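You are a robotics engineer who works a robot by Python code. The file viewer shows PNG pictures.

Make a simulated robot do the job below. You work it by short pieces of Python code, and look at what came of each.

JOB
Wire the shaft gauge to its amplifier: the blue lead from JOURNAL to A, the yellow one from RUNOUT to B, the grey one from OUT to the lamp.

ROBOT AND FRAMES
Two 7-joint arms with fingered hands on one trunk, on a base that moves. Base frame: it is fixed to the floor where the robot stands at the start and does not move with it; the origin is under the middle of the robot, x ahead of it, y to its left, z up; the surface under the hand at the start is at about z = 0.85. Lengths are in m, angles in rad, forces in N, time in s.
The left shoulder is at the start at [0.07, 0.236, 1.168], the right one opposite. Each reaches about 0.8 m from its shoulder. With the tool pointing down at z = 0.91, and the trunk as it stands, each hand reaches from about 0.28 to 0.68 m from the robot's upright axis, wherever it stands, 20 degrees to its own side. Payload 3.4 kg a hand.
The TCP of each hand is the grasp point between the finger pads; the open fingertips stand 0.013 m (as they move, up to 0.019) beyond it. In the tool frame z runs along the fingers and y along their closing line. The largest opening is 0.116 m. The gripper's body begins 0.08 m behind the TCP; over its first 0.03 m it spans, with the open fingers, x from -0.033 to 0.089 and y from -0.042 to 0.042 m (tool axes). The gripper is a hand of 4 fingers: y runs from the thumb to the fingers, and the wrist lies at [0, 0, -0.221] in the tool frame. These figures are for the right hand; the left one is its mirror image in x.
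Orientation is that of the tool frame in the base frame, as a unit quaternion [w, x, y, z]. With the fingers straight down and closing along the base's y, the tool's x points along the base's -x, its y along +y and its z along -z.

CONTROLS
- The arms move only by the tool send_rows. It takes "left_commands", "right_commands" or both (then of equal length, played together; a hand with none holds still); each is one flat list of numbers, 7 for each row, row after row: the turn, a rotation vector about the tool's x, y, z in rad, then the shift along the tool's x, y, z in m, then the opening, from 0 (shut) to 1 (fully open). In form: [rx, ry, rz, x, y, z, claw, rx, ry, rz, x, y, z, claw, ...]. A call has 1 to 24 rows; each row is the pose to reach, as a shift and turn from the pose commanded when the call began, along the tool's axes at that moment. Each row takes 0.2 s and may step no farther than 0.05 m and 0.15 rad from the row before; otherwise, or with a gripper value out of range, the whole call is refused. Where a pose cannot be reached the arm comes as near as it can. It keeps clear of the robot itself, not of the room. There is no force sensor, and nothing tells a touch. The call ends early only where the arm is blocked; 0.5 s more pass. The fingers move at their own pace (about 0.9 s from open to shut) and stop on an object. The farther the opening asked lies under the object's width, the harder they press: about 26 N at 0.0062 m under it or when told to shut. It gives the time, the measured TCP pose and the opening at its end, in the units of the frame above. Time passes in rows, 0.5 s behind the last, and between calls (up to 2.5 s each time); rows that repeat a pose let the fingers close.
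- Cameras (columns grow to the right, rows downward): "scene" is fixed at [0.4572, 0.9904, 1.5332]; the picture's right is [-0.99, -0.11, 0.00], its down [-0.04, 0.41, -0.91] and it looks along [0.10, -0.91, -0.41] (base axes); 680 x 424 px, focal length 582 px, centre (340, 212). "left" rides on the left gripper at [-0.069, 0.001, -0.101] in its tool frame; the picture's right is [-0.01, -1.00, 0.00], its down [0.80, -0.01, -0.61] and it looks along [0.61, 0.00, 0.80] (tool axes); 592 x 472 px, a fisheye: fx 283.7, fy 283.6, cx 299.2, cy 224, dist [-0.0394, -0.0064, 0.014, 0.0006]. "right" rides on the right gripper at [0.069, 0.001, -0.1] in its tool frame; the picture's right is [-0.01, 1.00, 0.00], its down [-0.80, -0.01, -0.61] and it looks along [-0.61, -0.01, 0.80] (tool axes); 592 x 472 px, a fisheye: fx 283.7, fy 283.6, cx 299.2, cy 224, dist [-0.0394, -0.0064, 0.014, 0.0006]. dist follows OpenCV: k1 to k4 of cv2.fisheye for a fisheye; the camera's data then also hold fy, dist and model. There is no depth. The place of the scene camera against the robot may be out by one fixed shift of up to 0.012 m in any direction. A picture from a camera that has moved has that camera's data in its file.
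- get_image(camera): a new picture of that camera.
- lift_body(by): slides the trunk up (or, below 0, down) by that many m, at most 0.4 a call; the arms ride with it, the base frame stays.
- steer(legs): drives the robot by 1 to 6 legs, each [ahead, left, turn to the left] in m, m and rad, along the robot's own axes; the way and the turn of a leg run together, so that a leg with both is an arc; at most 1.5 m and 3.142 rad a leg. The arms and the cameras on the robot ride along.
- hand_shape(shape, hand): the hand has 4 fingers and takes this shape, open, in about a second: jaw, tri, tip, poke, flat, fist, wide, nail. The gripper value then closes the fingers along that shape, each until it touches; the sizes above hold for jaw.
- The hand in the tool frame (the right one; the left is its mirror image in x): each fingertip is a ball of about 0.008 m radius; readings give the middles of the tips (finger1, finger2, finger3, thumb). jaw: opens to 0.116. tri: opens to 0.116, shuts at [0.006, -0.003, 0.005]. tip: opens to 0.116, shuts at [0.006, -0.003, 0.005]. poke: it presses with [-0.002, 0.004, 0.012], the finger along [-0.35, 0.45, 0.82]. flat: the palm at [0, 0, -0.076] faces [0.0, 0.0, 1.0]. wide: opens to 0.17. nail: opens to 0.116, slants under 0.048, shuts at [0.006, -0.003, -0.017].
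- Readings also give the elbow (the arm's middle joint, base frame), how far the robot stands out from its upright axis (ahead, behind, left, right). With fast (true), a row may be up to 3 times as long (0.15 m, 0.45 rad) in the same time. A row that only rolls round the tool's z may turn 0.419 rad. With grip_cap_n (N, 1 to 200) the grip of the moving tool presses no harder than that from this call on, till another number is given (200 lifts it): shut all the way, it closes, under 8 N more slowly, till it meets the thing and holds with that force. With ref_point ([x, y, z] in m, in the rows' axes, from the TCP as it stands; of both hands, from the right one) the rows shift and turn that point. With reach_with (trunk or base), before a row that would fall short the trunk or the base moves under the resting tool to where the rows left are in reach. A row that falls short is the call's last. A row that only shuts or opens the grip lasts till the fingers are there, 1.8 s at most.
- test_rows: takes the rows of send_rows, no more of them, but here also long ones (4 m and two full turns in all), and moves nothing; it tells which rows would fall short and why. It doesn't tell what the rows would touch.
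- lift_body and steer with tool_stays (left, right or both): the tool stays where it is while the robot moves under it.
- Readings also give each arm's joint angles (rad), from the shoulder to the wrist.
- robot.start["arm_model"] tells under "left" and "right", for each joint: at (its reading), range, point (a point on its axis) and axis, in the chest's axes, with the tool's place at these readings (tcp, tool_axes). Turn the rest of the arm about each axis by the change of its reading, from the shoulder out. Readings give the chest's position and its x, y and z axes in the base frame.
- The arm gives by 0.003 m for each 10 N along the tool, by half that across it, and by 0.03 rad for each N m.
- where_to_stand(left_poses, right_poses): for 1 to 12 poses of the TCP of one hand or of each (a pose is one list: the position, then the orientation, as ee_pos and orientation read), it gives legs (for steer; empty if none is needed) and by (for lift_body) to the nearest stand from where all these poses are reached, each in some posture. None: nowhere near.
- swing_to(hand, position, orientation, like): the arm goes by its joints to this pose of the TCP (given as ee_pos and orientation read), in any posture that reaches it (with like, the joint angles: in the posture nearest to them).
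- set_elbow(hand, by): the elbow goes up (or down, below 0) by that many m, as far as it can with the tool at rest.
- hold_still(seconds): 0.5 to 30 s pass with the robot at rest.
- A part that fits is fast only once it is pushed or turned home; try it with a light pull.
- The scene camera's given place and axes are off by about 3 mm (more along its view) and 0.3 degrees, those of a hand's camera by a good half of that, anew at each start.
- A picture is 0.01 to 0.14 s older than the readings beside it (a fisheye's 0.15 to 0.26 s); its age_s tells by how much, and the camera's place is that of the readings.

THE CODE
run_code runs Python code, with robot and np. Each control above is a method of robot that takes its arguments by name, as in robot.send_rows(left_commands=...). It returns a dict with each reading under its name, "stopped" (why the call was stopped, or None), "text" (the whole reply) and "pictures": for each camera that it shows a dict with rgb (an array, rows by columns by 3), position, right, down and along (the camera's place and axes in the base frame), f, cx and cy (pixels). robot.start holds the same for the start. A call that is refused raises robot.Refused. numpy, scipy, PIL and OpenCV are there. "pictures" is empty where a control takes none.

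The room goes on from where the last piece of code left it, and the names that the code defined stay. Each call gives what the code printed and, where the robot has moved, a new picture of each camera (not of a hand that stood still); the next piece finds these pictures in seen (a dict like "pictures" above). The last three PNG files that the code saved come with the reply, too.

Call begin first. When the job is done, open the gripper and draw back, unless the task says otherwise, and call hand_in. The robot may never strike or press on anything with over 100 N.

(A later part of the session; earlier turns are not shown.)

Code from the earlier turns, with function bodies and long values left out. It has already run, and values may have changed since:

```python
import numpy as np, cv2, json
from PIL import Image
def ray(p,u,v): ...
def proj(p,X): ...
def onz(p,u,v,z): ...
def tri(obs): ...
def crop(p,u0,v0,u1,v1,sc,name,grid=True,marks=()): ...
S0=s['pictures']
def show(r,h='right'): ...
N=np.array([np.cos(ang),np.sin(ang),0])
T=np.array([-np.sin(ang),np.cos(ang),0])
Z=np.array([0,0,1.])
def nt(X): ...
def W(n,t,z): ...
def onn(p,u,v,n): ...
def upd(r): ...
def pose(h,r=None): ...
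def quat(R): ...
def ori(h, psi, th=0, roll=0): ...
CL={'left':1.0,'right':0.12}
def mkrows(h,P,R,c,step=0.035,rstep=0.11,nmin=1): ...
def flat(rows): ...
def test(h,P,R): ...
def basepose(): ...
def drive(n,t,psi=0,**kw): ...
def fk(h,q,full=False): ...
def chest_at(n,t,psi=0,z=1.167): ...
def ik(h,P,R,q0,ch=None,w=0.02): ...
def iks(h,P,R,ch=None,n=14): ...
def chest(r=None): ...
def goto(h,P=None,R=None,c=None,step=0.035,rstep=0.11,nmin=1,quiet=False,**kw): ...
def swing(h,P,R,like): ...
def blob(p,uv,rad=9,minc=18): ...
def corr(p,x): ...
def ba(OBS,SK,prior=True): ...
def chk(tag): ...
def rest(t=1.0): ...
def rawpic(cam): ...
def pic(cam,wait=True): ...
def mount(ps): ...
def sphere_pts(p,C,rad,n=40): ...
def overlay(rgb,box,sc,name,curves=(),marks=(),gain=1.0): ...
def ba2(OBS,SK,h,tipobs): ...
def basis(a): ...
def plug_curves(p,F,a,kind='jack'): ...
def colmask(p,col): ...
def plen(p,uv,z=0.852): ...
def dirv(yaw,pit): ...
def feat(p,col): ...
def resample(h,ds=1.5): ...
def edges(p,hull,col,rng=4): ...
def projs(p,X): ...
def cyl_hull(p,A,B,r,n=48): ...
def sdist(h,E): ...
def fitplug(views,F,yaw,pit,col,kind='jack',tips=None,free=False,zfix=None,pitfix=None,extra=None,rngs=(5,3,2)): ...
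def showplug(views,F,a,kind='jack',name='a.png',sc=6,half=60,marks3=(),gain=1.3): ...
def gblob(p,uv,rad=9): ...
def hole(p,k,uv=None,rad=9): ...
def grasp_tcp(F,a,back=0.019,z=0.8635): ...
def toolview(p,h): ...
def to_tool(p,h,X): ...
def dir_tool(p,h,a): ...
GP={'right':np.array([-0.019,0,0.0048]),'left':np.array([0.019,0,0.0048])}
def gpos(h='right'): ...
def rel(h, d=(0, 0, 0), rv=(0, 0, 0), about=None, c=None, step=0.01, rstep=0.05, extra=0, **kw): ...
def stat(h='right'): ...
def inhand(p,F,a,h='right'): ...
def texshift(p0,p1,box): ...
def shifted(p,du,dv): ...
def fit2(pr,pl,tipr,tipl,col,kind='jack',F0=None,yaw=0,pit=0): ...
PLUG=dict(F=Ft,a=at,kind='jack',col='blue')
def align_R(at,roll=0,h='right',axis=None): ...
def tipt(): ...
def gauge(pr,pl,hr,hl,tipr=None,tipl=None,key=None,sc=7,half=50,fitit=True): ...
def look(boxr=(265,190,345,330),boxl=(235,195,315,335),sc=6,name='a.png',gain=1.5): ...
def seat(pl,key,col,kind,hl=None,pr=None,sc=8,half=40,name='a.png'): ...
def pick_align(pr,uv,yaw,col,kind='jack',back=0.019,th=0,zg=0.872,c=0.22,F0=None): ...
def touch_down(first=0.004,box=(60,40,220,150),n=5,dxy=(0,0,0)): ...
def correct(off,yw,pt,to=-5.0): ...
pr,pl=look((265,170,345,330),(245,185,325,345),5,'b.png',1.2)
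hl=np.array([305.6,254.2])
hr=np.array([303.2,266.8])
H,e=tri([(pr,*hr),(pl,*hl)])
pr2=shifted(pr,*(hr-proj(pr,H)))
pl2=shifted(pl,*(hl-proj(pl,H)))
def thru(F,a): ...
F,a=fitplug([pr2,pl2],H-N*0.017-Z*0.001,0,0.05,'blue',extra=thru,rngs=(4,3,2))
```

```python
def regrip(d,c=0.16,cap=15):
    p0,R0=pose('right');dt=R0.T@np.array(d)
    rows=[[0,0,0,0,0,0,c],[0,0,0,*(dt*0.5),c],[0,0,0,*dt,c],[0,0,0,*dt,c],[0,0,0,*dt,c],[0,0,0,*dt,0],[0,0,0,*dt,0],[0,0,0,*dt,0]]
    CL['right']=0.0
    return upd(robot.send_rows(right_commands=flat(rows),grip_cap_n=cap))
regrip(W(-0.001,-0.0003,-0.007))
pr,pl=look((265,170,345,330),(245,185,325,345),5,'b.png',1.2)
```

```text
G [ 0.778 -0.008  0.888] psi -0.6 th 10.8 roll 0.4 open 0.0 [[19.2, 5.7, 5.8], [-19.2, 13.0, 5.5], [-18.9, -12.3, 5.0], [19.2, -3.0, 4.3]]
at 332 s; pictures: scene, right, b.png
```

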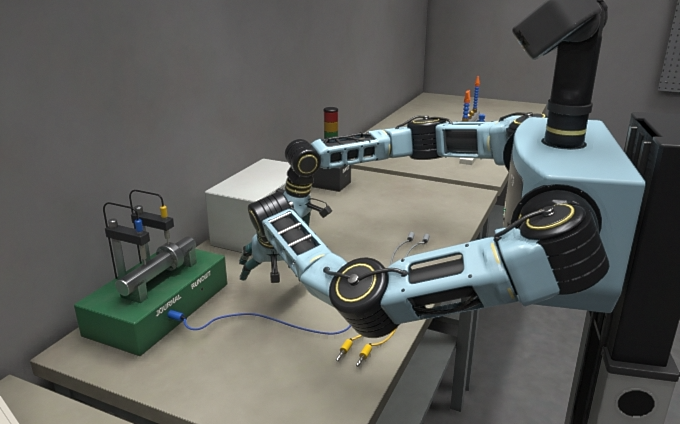

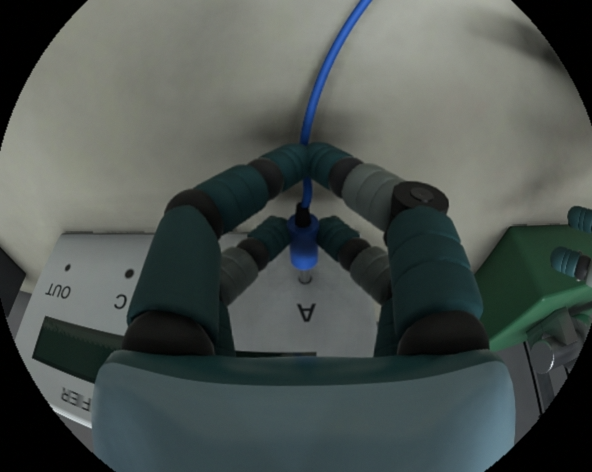

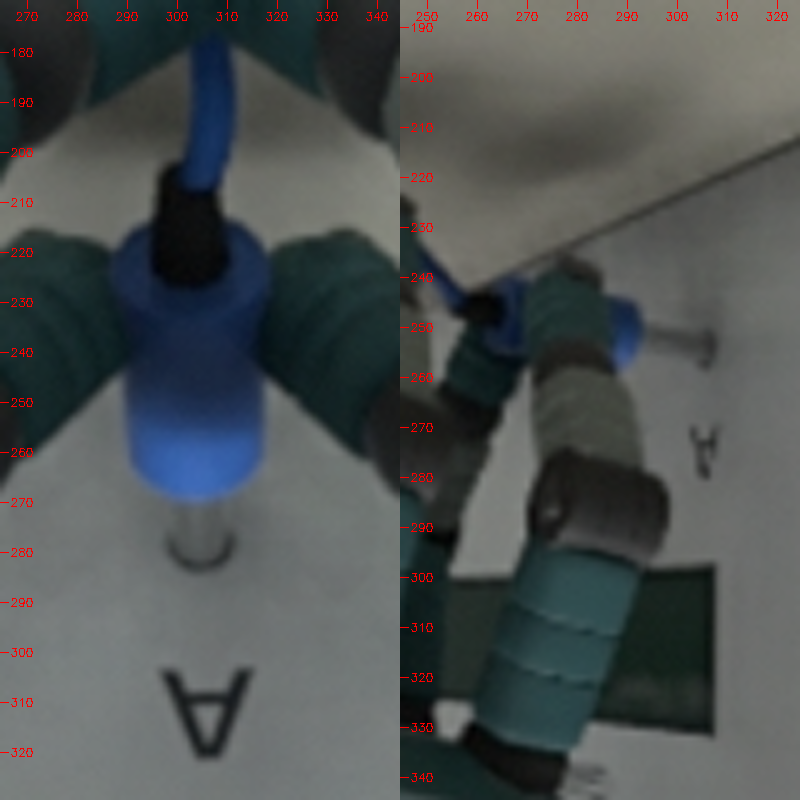

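```python
def insock(pr,pl,hr,hl,gap,name='a.png'):
    hr=np.array(hr,float);hl=np.array(hl,float)
    H,e=tri([(pr,*hr),(pl,*hl)]);print('hole',nt(H),e)
    pr2=shifted(pr,*(hr-proj(pr,H)));pl2=shifted(pl,*(hl-proj(pl,H)))
    def thru(F,a):
        d=H-F;return (d-(d@a)*a)*3000
    F,a=fitplug([pr2,pl2],H-N*gap,0,0.02,PLUG['col'],PLUG['kind'],extra=thru,rngs=(4,3,2))
    print('body front minus hole',nt(F-H)*1000);inhand(pr2,F,a)
    showplug([pr2,pl2],F,a,PLUG['kind'],half=50,sc=6,name=name)
    return F,a,to_tool(pr2,'right',H)
F,a,Ht=insock(pr,pl,(304.7,278.6),hl,0.019)
yw,pt=np.arctan2(a@T,a@N),np.arcsin(a[2])
rel('right',[0,0,0],-Z*yw+T*pt,about=Ht,grip_cap_n=26,extra=1)
pl_ref=pic('left')
rel('right',N*0.014,step=0.002)
pr,pl=look((265,170,345,330),(245,185,325,345),5,'b.png',1.2);print('amp shift',texshift(pl_ref,pl,(315,195,400,330)))
```

```text
hole [ 0.818  -0.0086  0.8891] [[-0.1, -0.9], [0.3, 0.5]]
F [ 0.7982 -0.0089  0.8884] yaw 0.6 pitch 2.2 Lb,rb [0.0275 0.007 ] med res 0.21 [57, 19]
body front minus hole [-19.8648  -0.3199  -0.6769]
  pinch is 20.8 mm behind front; axis off the pinch (tool)  [0.1 0.  0.6] axis in tool [-0.9887  0.0236  0.148 ]
G [ 0.7883 -0.0047  0.8893] psi -1.4 th 8.7 roll 0.7 open 0.0 [[19.2, 5.7, 5.8], [-18.1, 12.1, 4.5], [-18.9, -12.3, 5.0], [19.2, -3.0, 4.3]]
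amp shift [ 3.39 -0.25]
at 337 s; pictures: scene, right, a.png, b.png
```

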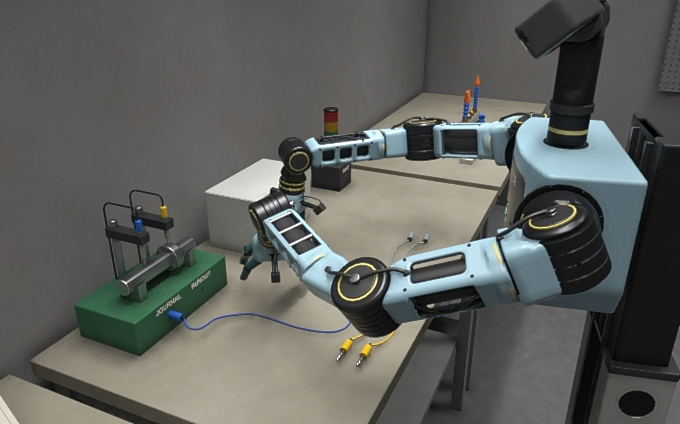

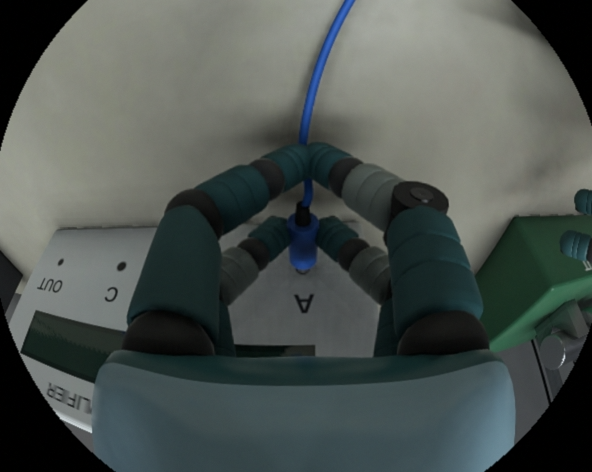

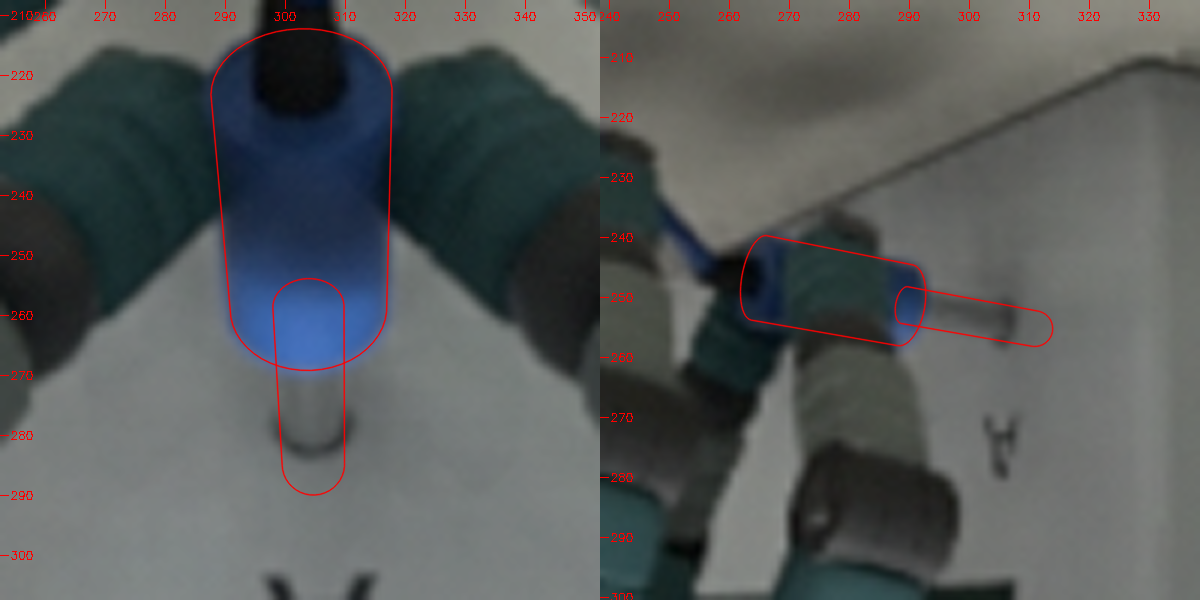

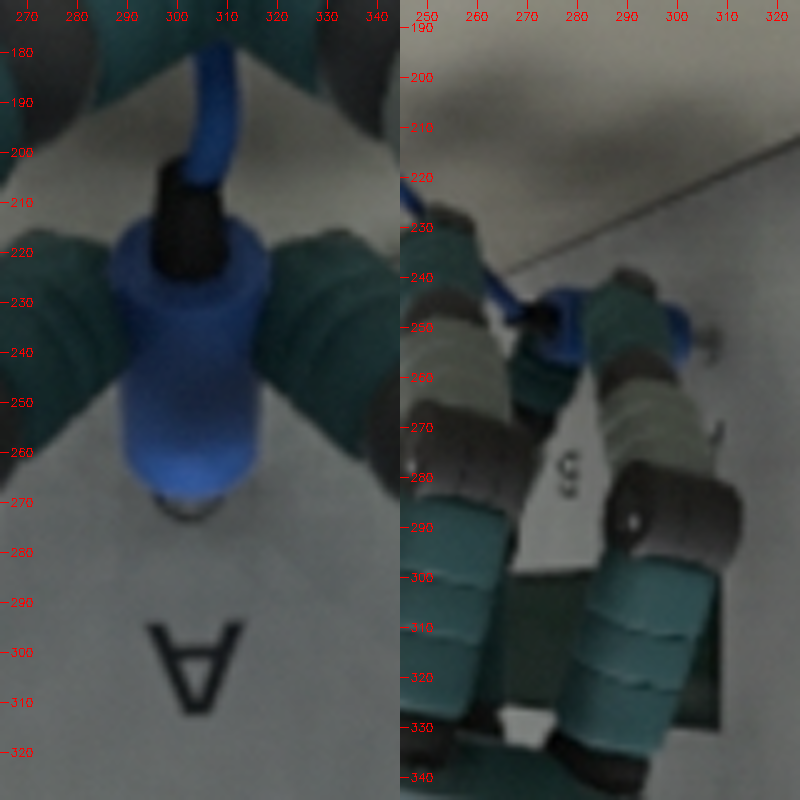

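```python
ps=pic('scene',False)
print('scene amp',texshift(S0['scene'],ps,(198,155,250,215)),'gauge',texshift(S0['scene'],ps,(70,285,150,360)))
print('left: amp corner',texshift(pl_ref,pl,(318,200,400,240)),'gauge',texshift(pl_ref,pl,(490,90,585,250)),'table/yellow',texshift(pl_ref,pl,(10,150,80,240)))
```

```text
scene amp [-0.07 -0.  ] gauge [-0.01 -0.02]
left: amp corner [ 0.92 -0.35] gauge [-0.32 -0.78] table/yellow [ 0.84 -0.22]
at 337 s; pictures: none, as the robot has not moved
```

```python
pl0,pr0=pl,pr
rel('right',N*0.005,step=0.0017)
pr,pl=look((265,170,345,330),(245,185,325,345),5,'a.png',1.2);print('amp corner',texshift(pl_ref,pl,(320,200,400,240)))
rel('right',N*0.004,step=0.0015)
pr,pl=look((265,170,345,330),(245,185,325,345),5,'b.png',1.2);print('amp corner',texshift(pl_ref,pl,(320,200,400,240)))
```

```text
G [ 0.7946 -0.0058  0.8907] psi -1.4 th 8.8 roll 0.7 open 0.0 [[19.2, 5.7, 5.8], [-18.1, 12.1, 4.5], [-18.9, -12.3, 5.0], [19.2, -3.0, 4.3]]
amp corner [ 0.88 -0.27]
G [ 0.7969 -0.0056  0.8897] psi -1.1 th 8.7 roll 0.7 open 0.0 [[19.2, 5.7, 5.8], [-18.1, 12.1, 4.5], [-18.9, -12.3, 5.0], [19.2, -3.0, 4.3]]
amp corner [ 1.12 -0.36]
at 340 s; pictures: scene, right, a.png, b.png
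```

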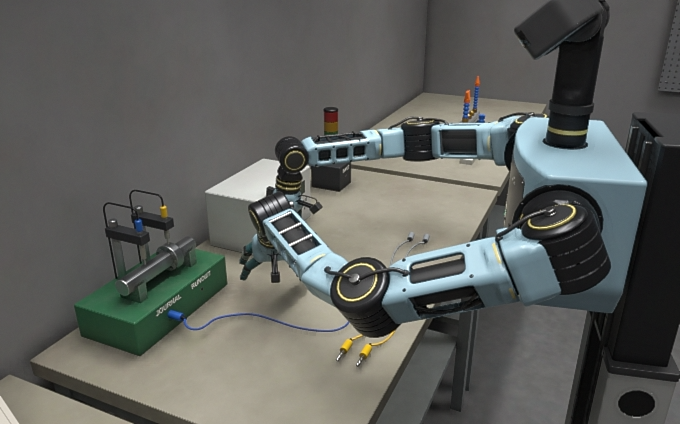

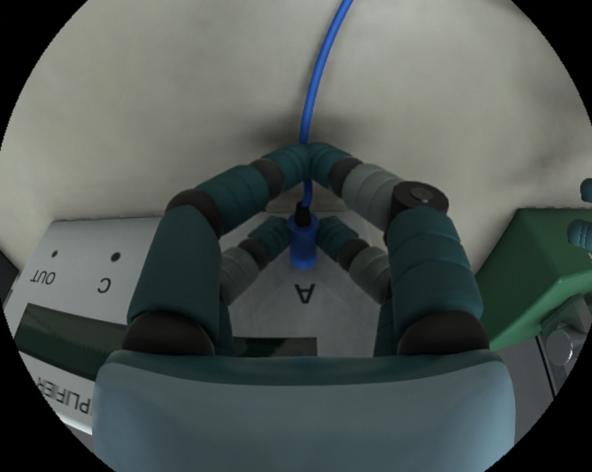

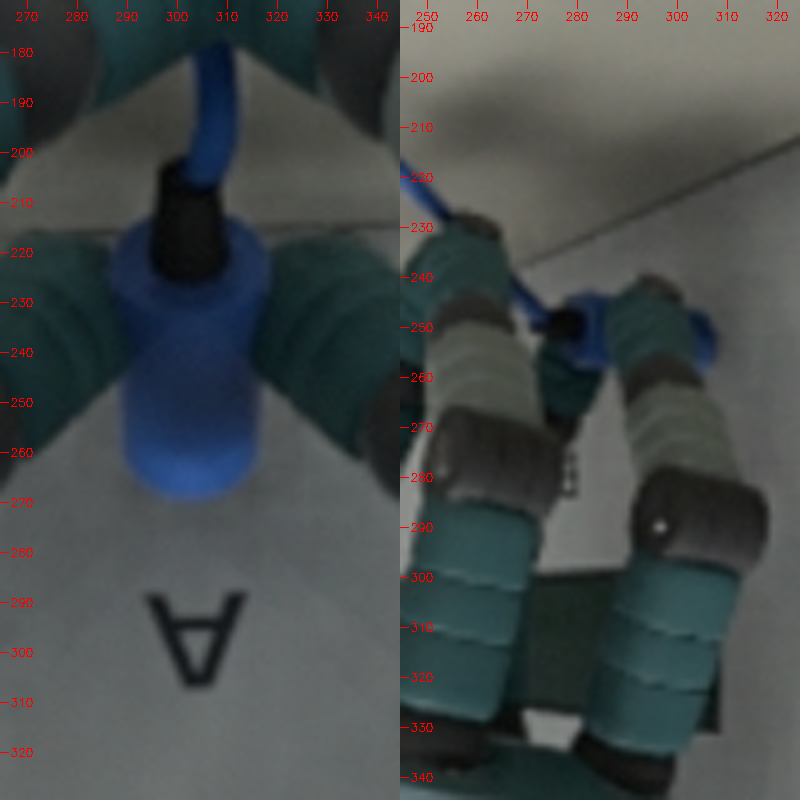

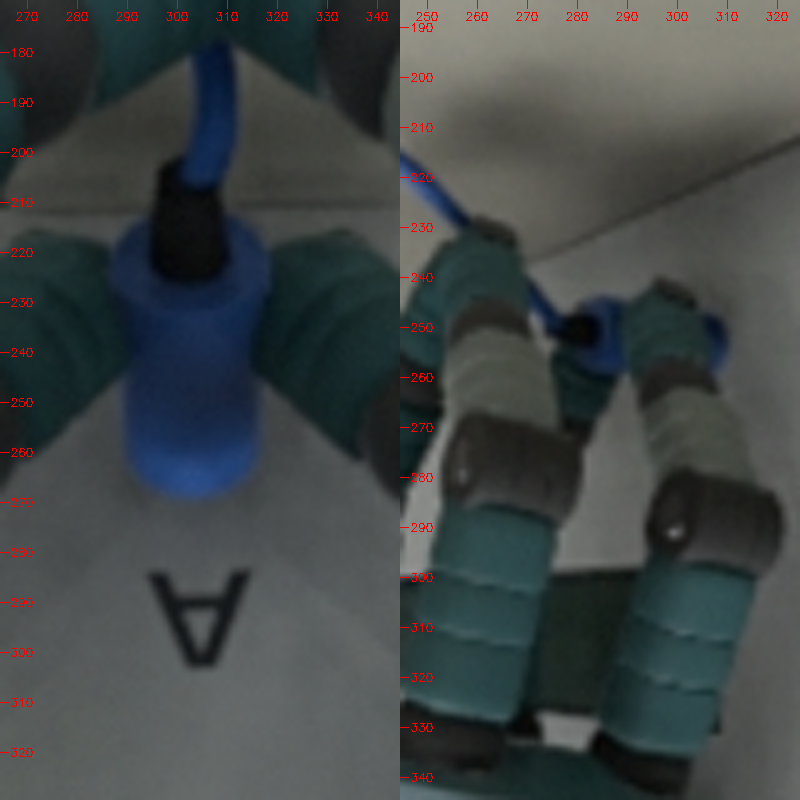

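```python
def push_home(pr,boxface,n=3,st=0.0015,boxplug=(288,200,318,232),thr=0.5):
    for i in range(n):
        rel('right',N*st,step=0.001);p1=pic('right')
        sf=texshift(pr,p1,boxface);sp=texshift(pr,p1,boxplug);print('  face',sf,'plug',sp,'G',nt(gpos()));pr=p1
        if abs(sf[1]-sp[1])<thr: break
    return pr
pr=push_home(pr,(285,275,325,312))
pr,pl=look((265,170,345,330),(245,185,325,345),5,'b.png',1.2);print('amp corner',texshift(pl_ref,pl,(322,200,400,240)))
```

```text
face [-0.39 -0.45] plug [-0.26 -0.33] G [ 0.7974 -0.0051  0.8895]
G [ 0.7974 -0.0052  0.8894] psi -1.4 th 8.5 roll 0.8 open 0.0 [[19.2, 5.7, 5.8], [-18.1, 12.1, 4.5], [-18.9, -12.3, 5.0], [19.2, -3.0, 4.3]]
amp corner [ 1.65 -0.28]
at 343 s; pictures: scene, b.png
```

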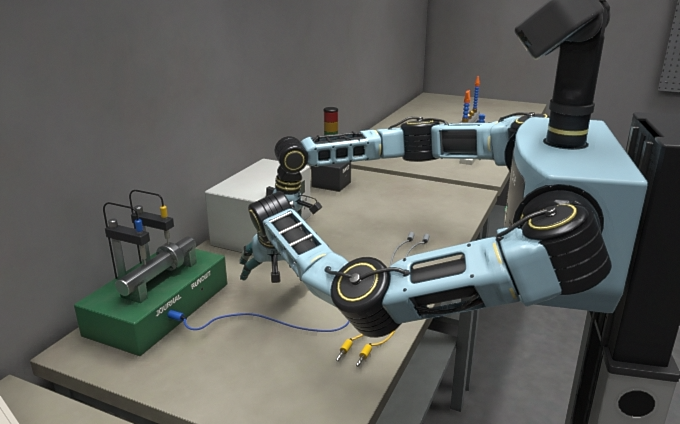

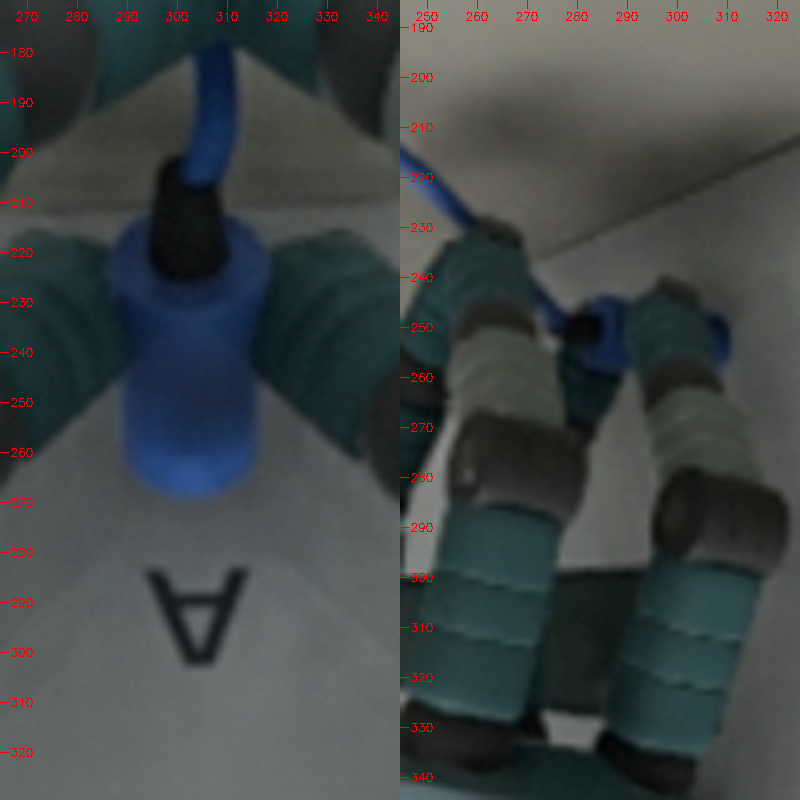

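```python
def finish(boxface,unload=0.003,boxplug=(288,200,318,232)):
    rel('right',-N*unload,step=0.001)
    rel('right',c=0.0,extra=3,grip_cap_n=1.5);p0=pic('right')
    rel('right',-N*0.003,step=0.001);p1=pic('right')
    print('light pull: face',texshift(p0,p1,boxface),'plug',texshift(p0,p1,boxplug))
    rel('right',c=0.3,extra=1,grip_cap_n=26)
    rel('right',-N*0.012+Z*0.03,step=0.008)
finish((285,275,325,312))
goto('right',W(0.73,-0.09,0.96),ori('right',30,12),c=0.9)
pr=pic('right');pl=pic('left',False)
print('amp corner',texshift(pl_ref,pl,(322,200,400,240)))
seat(pl,'A','blue','jack',hl,pr)
```

```text
light pull: face [-0.73  1.64] plug [-0.44  1.94]
right at [ 0.7337 -0.0875  0.9603] err mm [3.7 2.5 0.3] rot err deg 0.49 open 0.105 q [ 1.35  1.03 -1.28  1.56  1.41 -1.47 -1.38]
amp corner [ 0.46 -0.07]
at 353 s; pictures: scene, right, a.png
```

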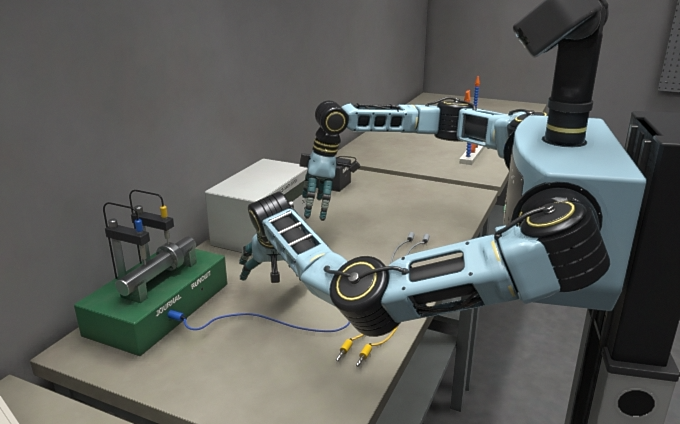

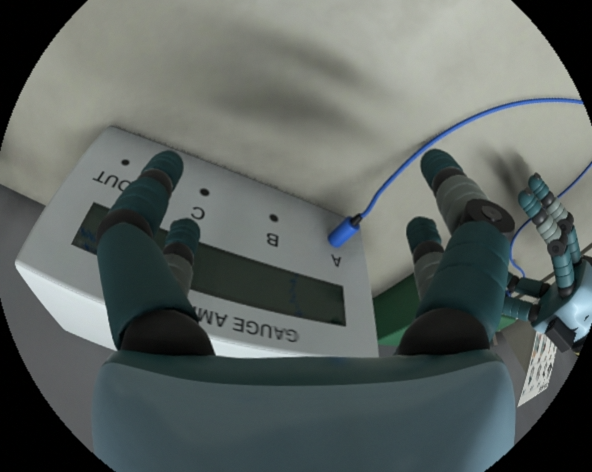

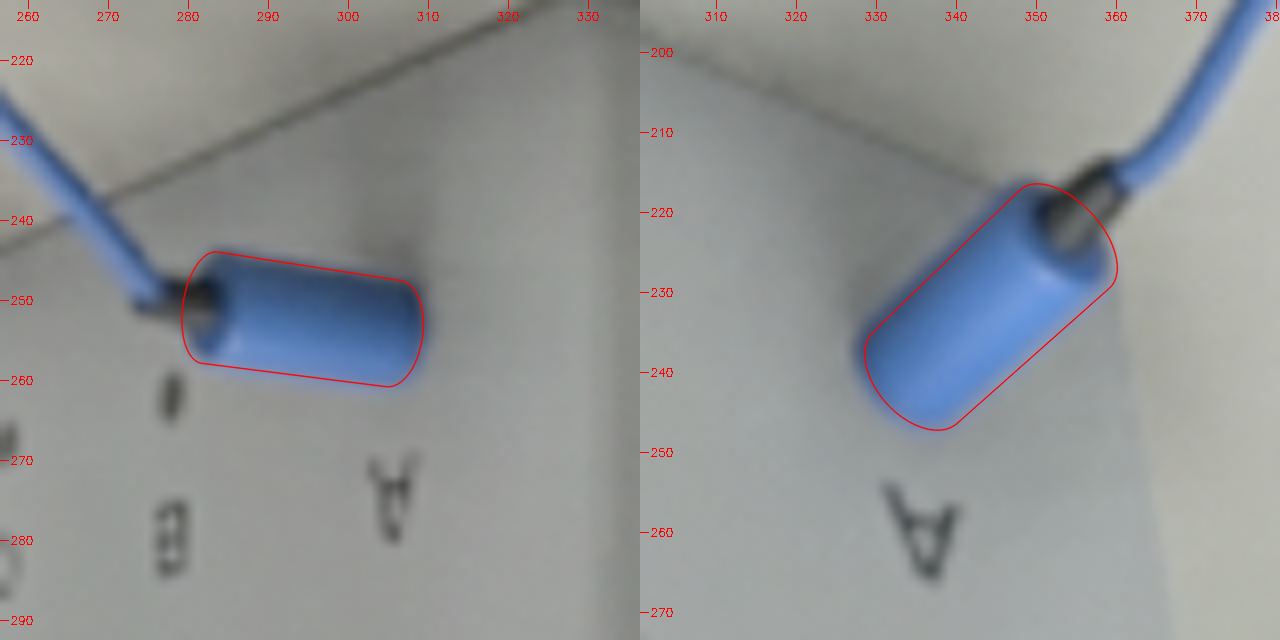

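```python
goto('left',W(0.66,0.18,0.96),ori('left',-55,30),quiet=True)
goto('left',W(0.57,0.28,1.03),ori('left',-50,20))
goto('right',W(0.60,-0.10,1.0),ori('right',60,0))
drive(0.05,0.42,0)
print(nt(pose('left')[0]),nt(pose('right')[0]))
goto('right',W(0.475,0.22,0.95),ori('right',90,0),c=0.7)
pr=pic('right');stat()
```

```text
left at [0.5689 0.2803 1.0307] err mm [-1.1  0.3  0.7] rot err deg 0.45 open 0.1161 q [ 1.23  0.64 -0.98  1.9  -1.74  1.66  1.61]
right at [ 0.5968 -0.1024  1.0014] err mm [-3.2 -2.4  1.4] rot err deg 0.23 open 0.105 q [ 1.38  1.26 -1.22  2.    1.59 -1.75 -1.66]
base [0.0477 0.4185 0.    ] 0.02264633532673902 [0.555, 0.263, 0.453, 0.558]
[0.5232 0.4944 1.0311] [0.473  0.1136 0.9997]
right at [0.4747 0.2188 0.9511] err mm [-0.3 -1.2  1.1] rot err deg 0.07 open 0.0819 q [ 1.3   0.97 -1.29  2.03  1.46 -1.69 -2.11]
G [0.4746 0.2378 0.9463] psi 90.1 th 0.0 roll 0.0 open 0.0819 [[19.1, 48.7, 5.0], [-18.3, 48.1, 4.2], [-19.6, -48.1, 5.1], [19.7, -48.9, 4.9]]
at 365 s; pictures: scene, right, left
```

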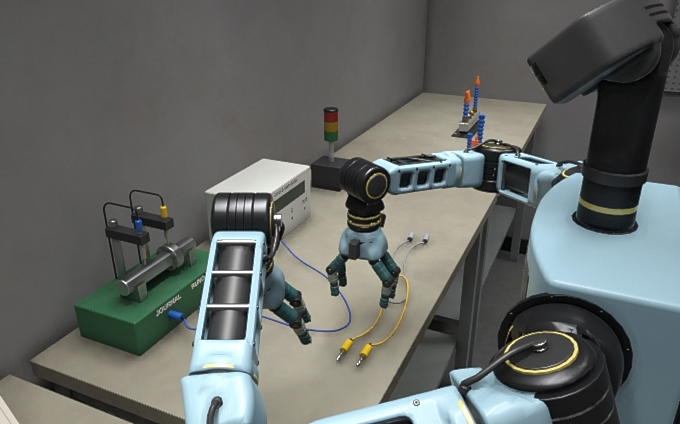

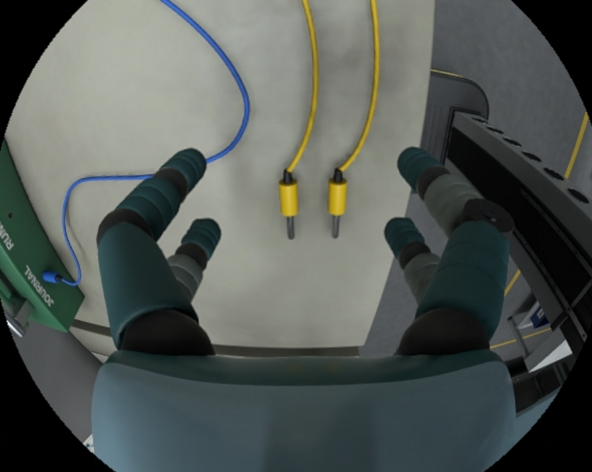

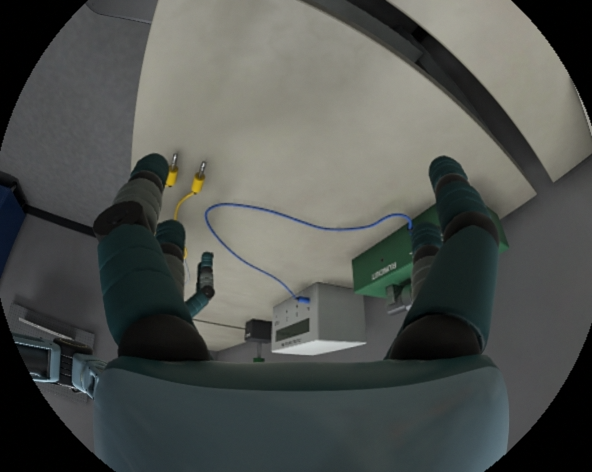

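```python
PLUG.update(col='yellow',kind='jack')
F,a,d,rv=pick_align(pr,(337.7,198),90,'yellow',zg=0.885,th=-6)
rel('right',d,rv,c=0.21)
pr=pic('right');stat()
F,a,d,rv=pick_align(pr,None,90,'yellow',zg=0.867,F0=F,th=-6)
rel('right',d,rv,step=0.005)
pr=pic('right');stat()
F,a,d,rv=pick_align(pr,None,90,'yellow',zg=0.859,F0=F,th=-6)
showplug([pr],F,a,half=100,sc=5,gain=1)
```

```text
F [0.4459 0.2844 0.857 ] yaw 91.5 pitch -0.0 Lb,rb [0.0275 0.007 ] med res 0.12 [57]
move [-27.9  28.7 -60.1] turn [-5.9 -0.1  1.6]
G [0.4471 0.2683 0.885 ] psi 91.4 th -5.4 roll 0.0 open 0.0233 [[19.5, 20.3, 4.2], [-19.3, 19.8, 5.9], [-18.5, -20.3, 5.5], [19.6, -19.3, 4.9]]
F [0.4452 0.2833 0.857 ] yaw 91.1 pitch -0.0 Lb,rb [0.0275 0.007 ] med res 0.14 [82]
move [ -0.5  -1.6 -16.9] turn [-0.4  0.  -0.4]
G [0.4471 0.2656 0.8687] psi 91.0 th -6.1 roll -0.0 open 0.0233 [[19.5, 20.3, 4.2], [-19.3, 19.8, 5.9], [-18.5, -20.3, 5.5], [19.6, -19.3, 4.9]]
F [0.4458 0.2841 0.857 ] yaw 91.2 pitch -0.0 Lb,rb [0.0275 0.007 ] med res 0.29 [87]
move [ 0.1  1.8 -8.6] turn [0.  0.  0.3]
at 371 s; pictures: scene, right, a.png
```

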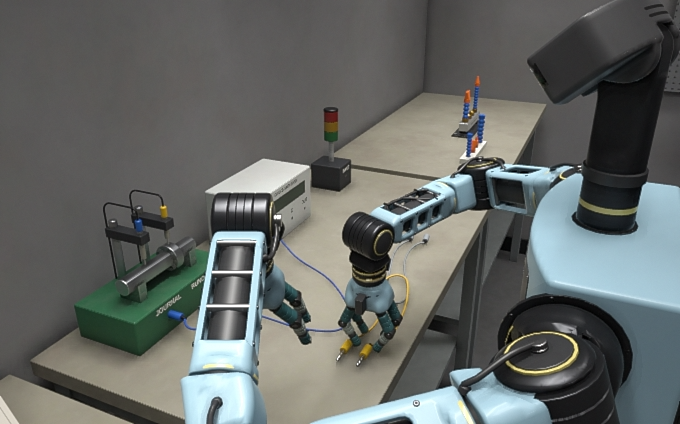

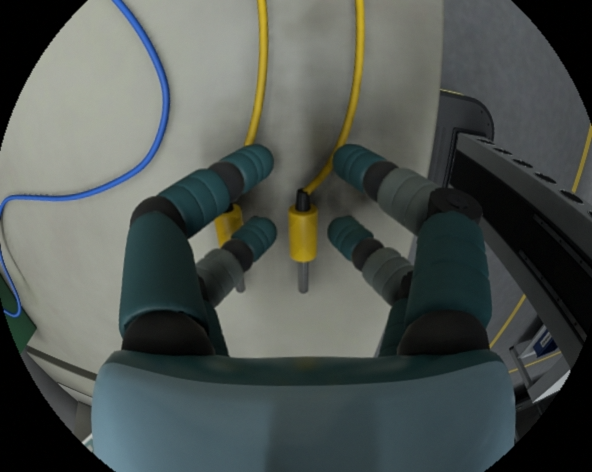

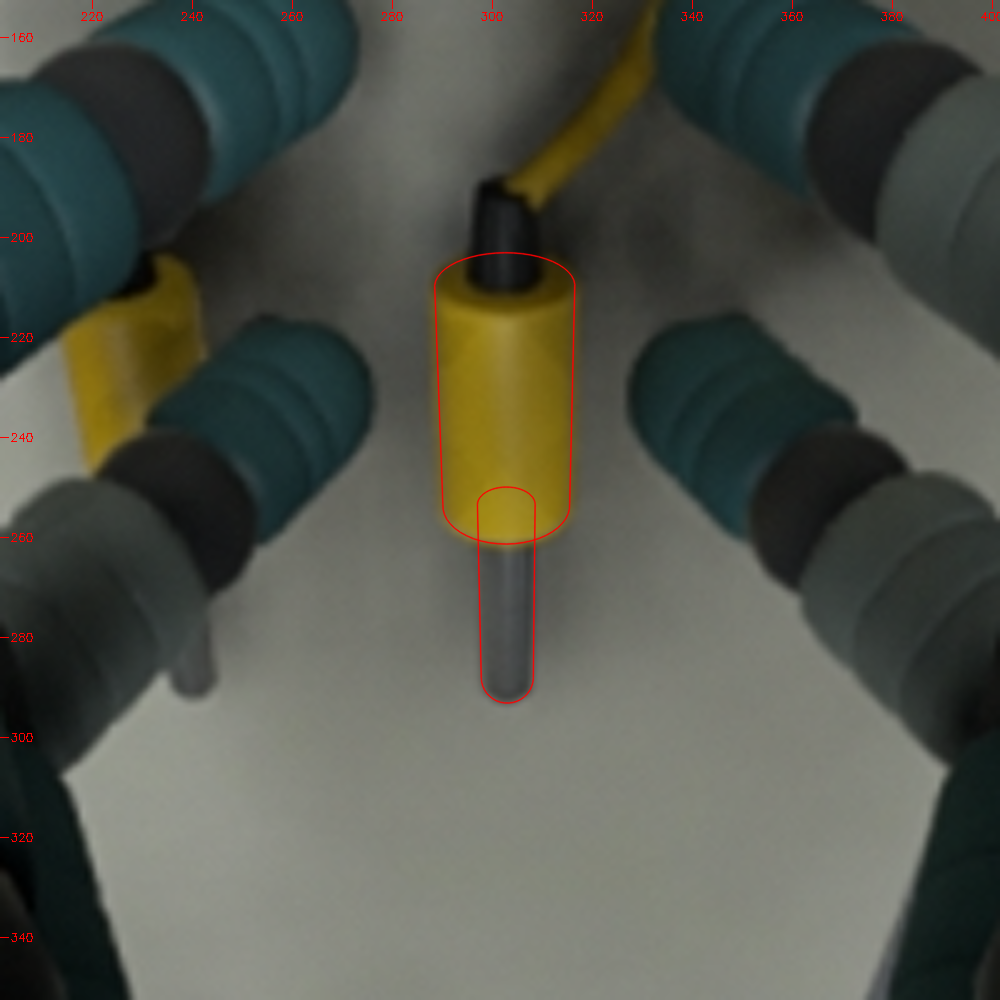

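```python
pr=touch_down(0.006,box=(90,20,200,140),dxy=[d[0]*0.5,d[1]*0.5,0]);stat()
rel('right',[0,0,-0.0005])
rel('right',c=0.0,extra=4,grip_cap_n=5)
pa=pic('right');stat()
rel('right',c=0.0,extra=3,grip_cap_n=15)
pb=pic('right');stat()
rel('right',[0,0,0.04],step=0.008)
pr=pic('right');stat()
Image.fromarray(np.hstack([overlay(p['rgb'],(255,120,355,310),5,None,gain=1.2) for p in(pa,pb,pr)])).save('a.png')
```

```text
Gz 0.8606 shift [-1.12  1.45]
  Gz 0.8601 shift [-1.04  0.46]
  Gz 0.8598 shift [-0.63 -0.12]
  Gz 0.8598 shift [ 0.02 -0.04]
G [0.4467 0.2661 0.8598] psi 91.0 th -6.0 roll -0.2 open 0.024 [[19.5, 20.3, 4.2], [-19.3, 20.4, 3.9], [-18.5, -20.3, 5.5], [19.6, -19.3, 4.9]]
G [0.4479 0.2674 0.8601] psi 91.2 th -6.1 roll -0.1 open 0.0 [[19.2, 8.2, 6.5], [-19.2, 13.8, 5.5], [-19.2, -12.0, 4.8], [18.6, -3.6, 5.8]]
G [0.4481 0.2674 0.8598] psi 91.0 th -6.1 roll -0.2 open 0.0 [[18.8, 7.2, 5.3], [-19.2, 13.1, 3.9], [-19.2, -12.0, 4.8], [19.6, -2.9, 5.5]]
G [0.4459 0.2664 0.8969] psi 91.2 th -6.3 roll -0.0 open 0.0 [[18.8, 7.2, 5.3], [-19.2, 13.1, 3.9], [-19.2, -12.0, 4.8], [19.6, -2.9, 5.5]]
at 387 s; pictures: scene, right, a.png
```

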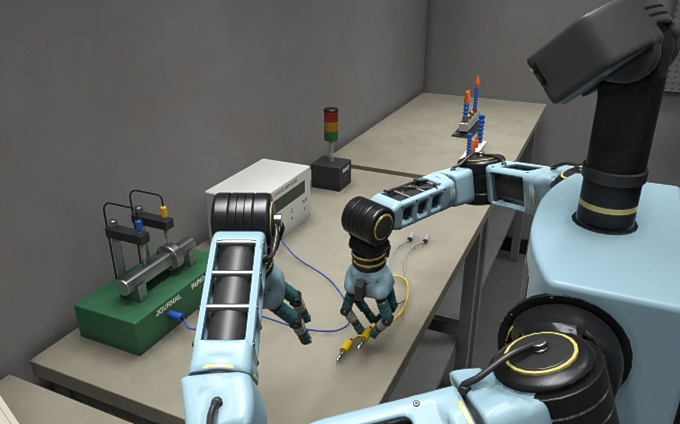

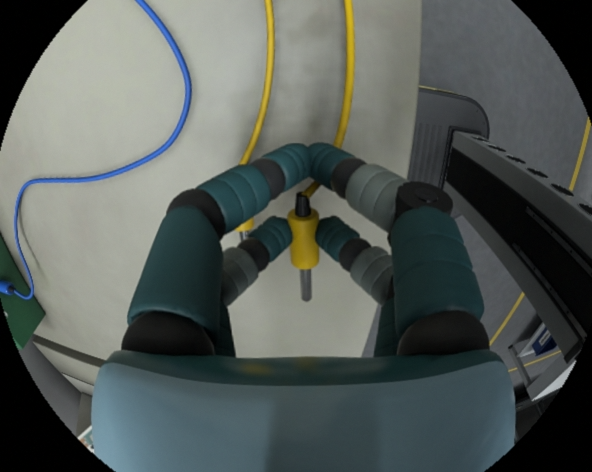

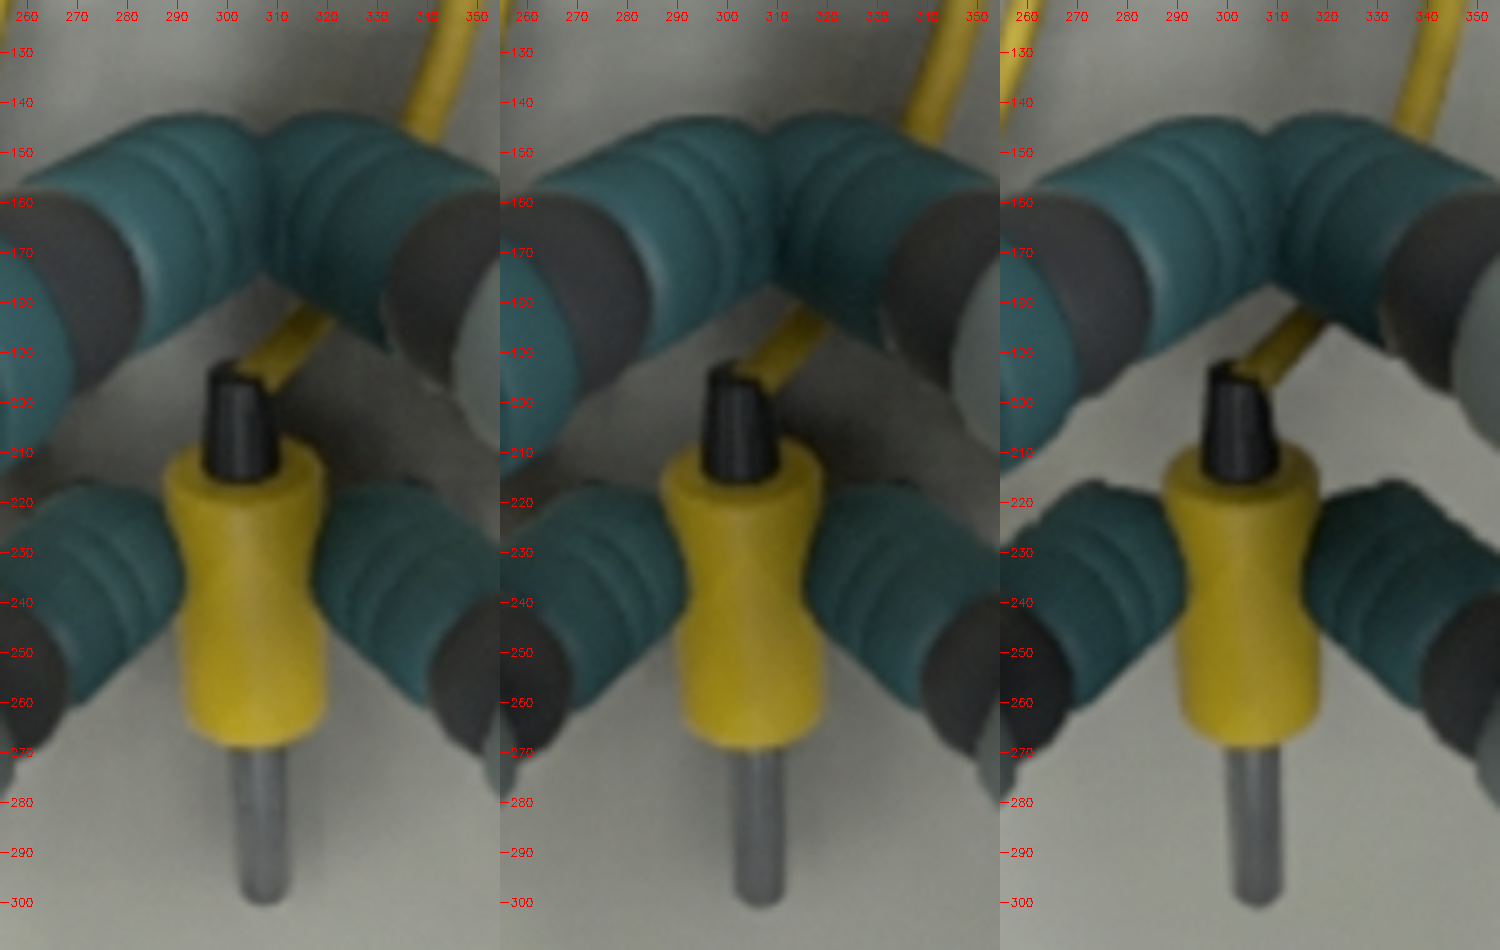

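```python
goto('right',W(0.46,0.23,0.96),ori('right',85,-3),step=0.015,quiet=True)
goto('right',W(0.61,0.23,0.955),ori('right',0,-3),step=0.015,rstep=0.08)
goto('left',W(0.54,0.50,1.02),ori('left',-50,20),quiet=True)
drive(0.12,0.40,12,tool_stays='both')
goto('right',W(0.68,0.25,0.915),ori('right',-2,-5),step=0.015)
goto('left',W(0.69,0.40,0.92),ori('left',-68,35))
pr=pic('right');pl=pic('left',False);stat()
crop(pr,250,170,360,320,6,'a.png')
overlay(pl['rgb'],(220,180,360,300),7,'b.png',gain=1.4);0
```

```text
right at [0.6101 0.2298 0.9564] err mm [ 0.1 -0.2  1.4] rot err deg 0.38 open 0.0 q [ 1.39  0.56 -1.29  1.28  1.4  -1.74 -0.88]
base [0.1209 0.4014 0.    ] 12.054760033074029 [0.509, 0.263, 0.413, 0.539]
right at [0.6795 0.2505 0.9169] err mm [-0.5  0.5  1.9] rot err deg 0.04 open 0.0 q [ 1.25  0.84 -1.24  1.49  1.42 -1.69 -0.71]
left at [0.6892 0.4003 0.9185] err mm [-0.8  0.3 -1.5] rot err deg 0.25 open 0.1161 q [ 1.14  0.06 -1.13  1.09 -1.84  1.17  1.02]
G [0.6981 0.2498 0.9105] psi -2.0 th -4.9 roll -0.1 open 0.0 [[18.8, 7.2, 5.3], [-19.2, 13.1, 3.9], [-19.2, -12.0, 4.8], [19.6, -2.9, 5.5]]
at 404 s; pictures: scene, right, left, a.png, b.png
```

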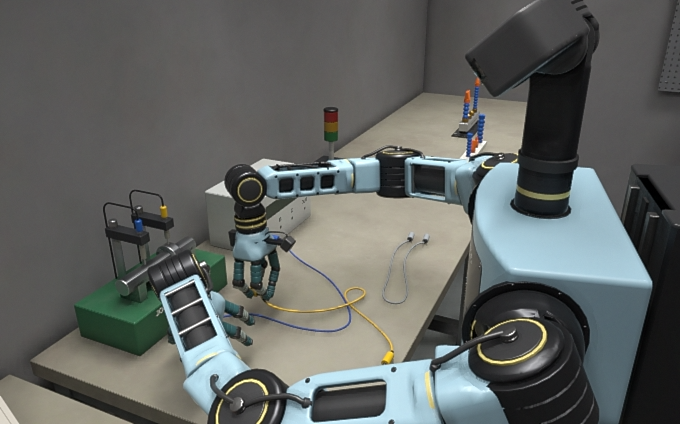

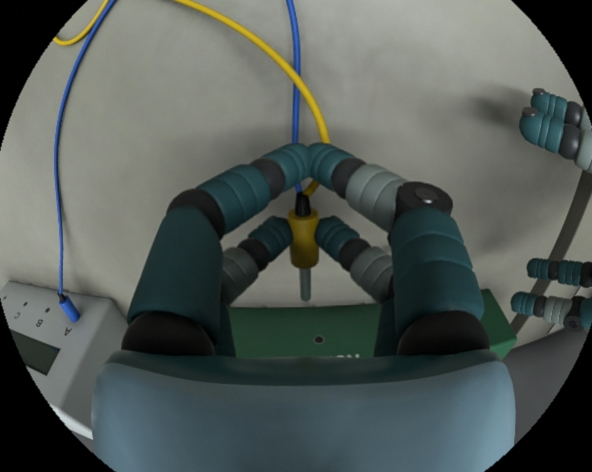

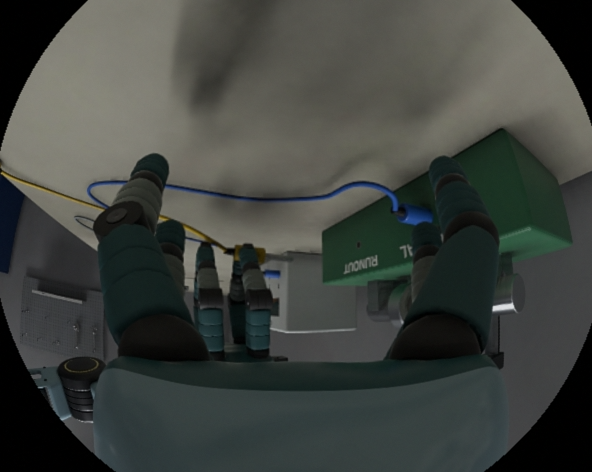

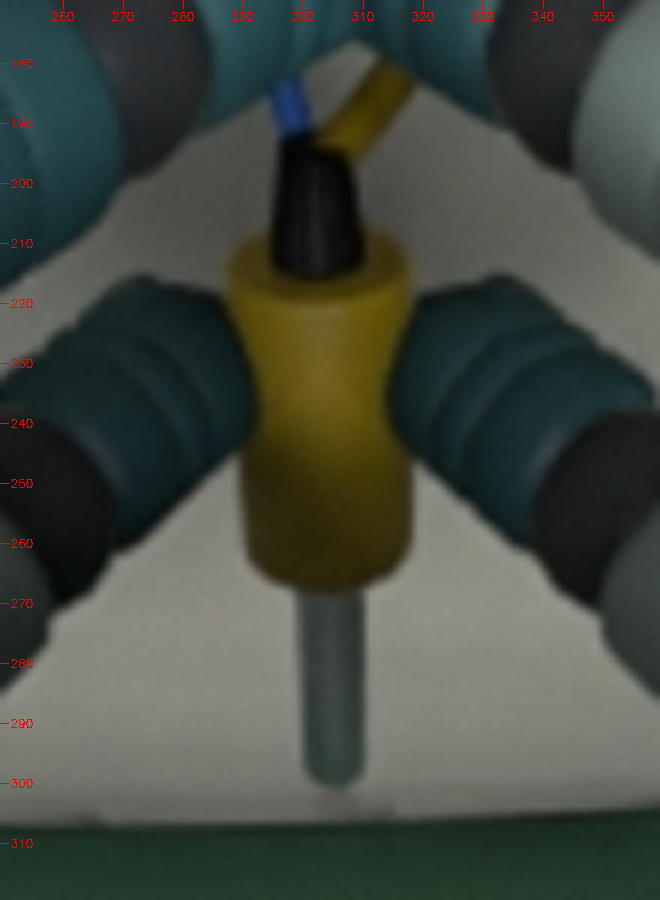

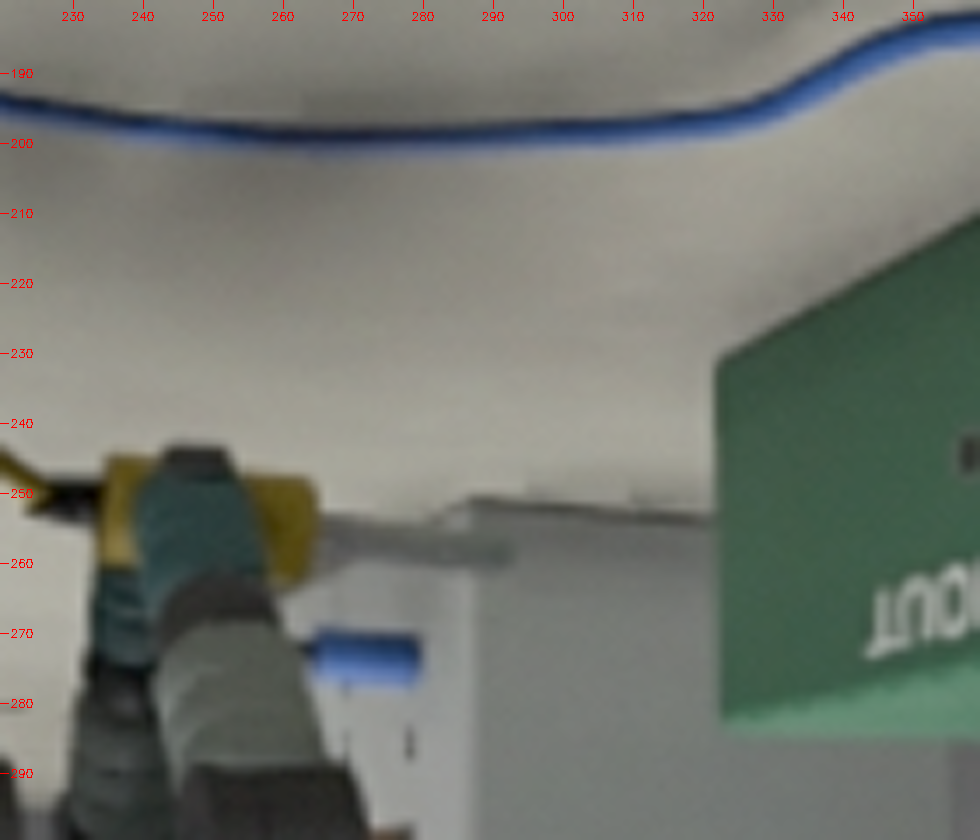

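```python
ps=pic('scene',False)
crop(ps,300,260,440,380,7,'c.png')
for uv in [(390,351),(386,363),(405,357),(398,370)]: print(uv,nt(onz(ps,*uv,0.863)))
print('y1 at start',nt(onz(S0['scene'],346,345.5,0.863)))
F,a,pr2,pl2=fit2(pr,pl,(305.2,295.7),(290,258.3),'yellow',yaw=0.0,pit=0.0)
Ft,at=inhand(pr2,F,a);PLUG.update(F=Ft,a=at)
```

```text
(390, 351) [0.4013 0.2529 0.863 ]
(386, 363) [0.396 0.288 0.863]
(405, 357) [0.3707 0.258  0.863 ]
(398, 370) [0.3703 0.2971 0.863 ]
y1 at start [0.4814 0.2715 0.863 ]
tip [0.7437 0.2491 0.9081] [[-0.1, -0.7], [0.3, 0.3]]
F [0.7167 0.2493 0.9078] yaw -0.4 pitch 0.7 Lb,rb [0.0275 0.007 ] med res 0.23 [27, 15]
  pinch is 19.2 mm behind front; axis off the pinch (tool)  [-0.3  0.   2.9] axis in tool [-0.9947  0.0289 -0.0986]
at 404 s; pictures: c.png, a.png
```

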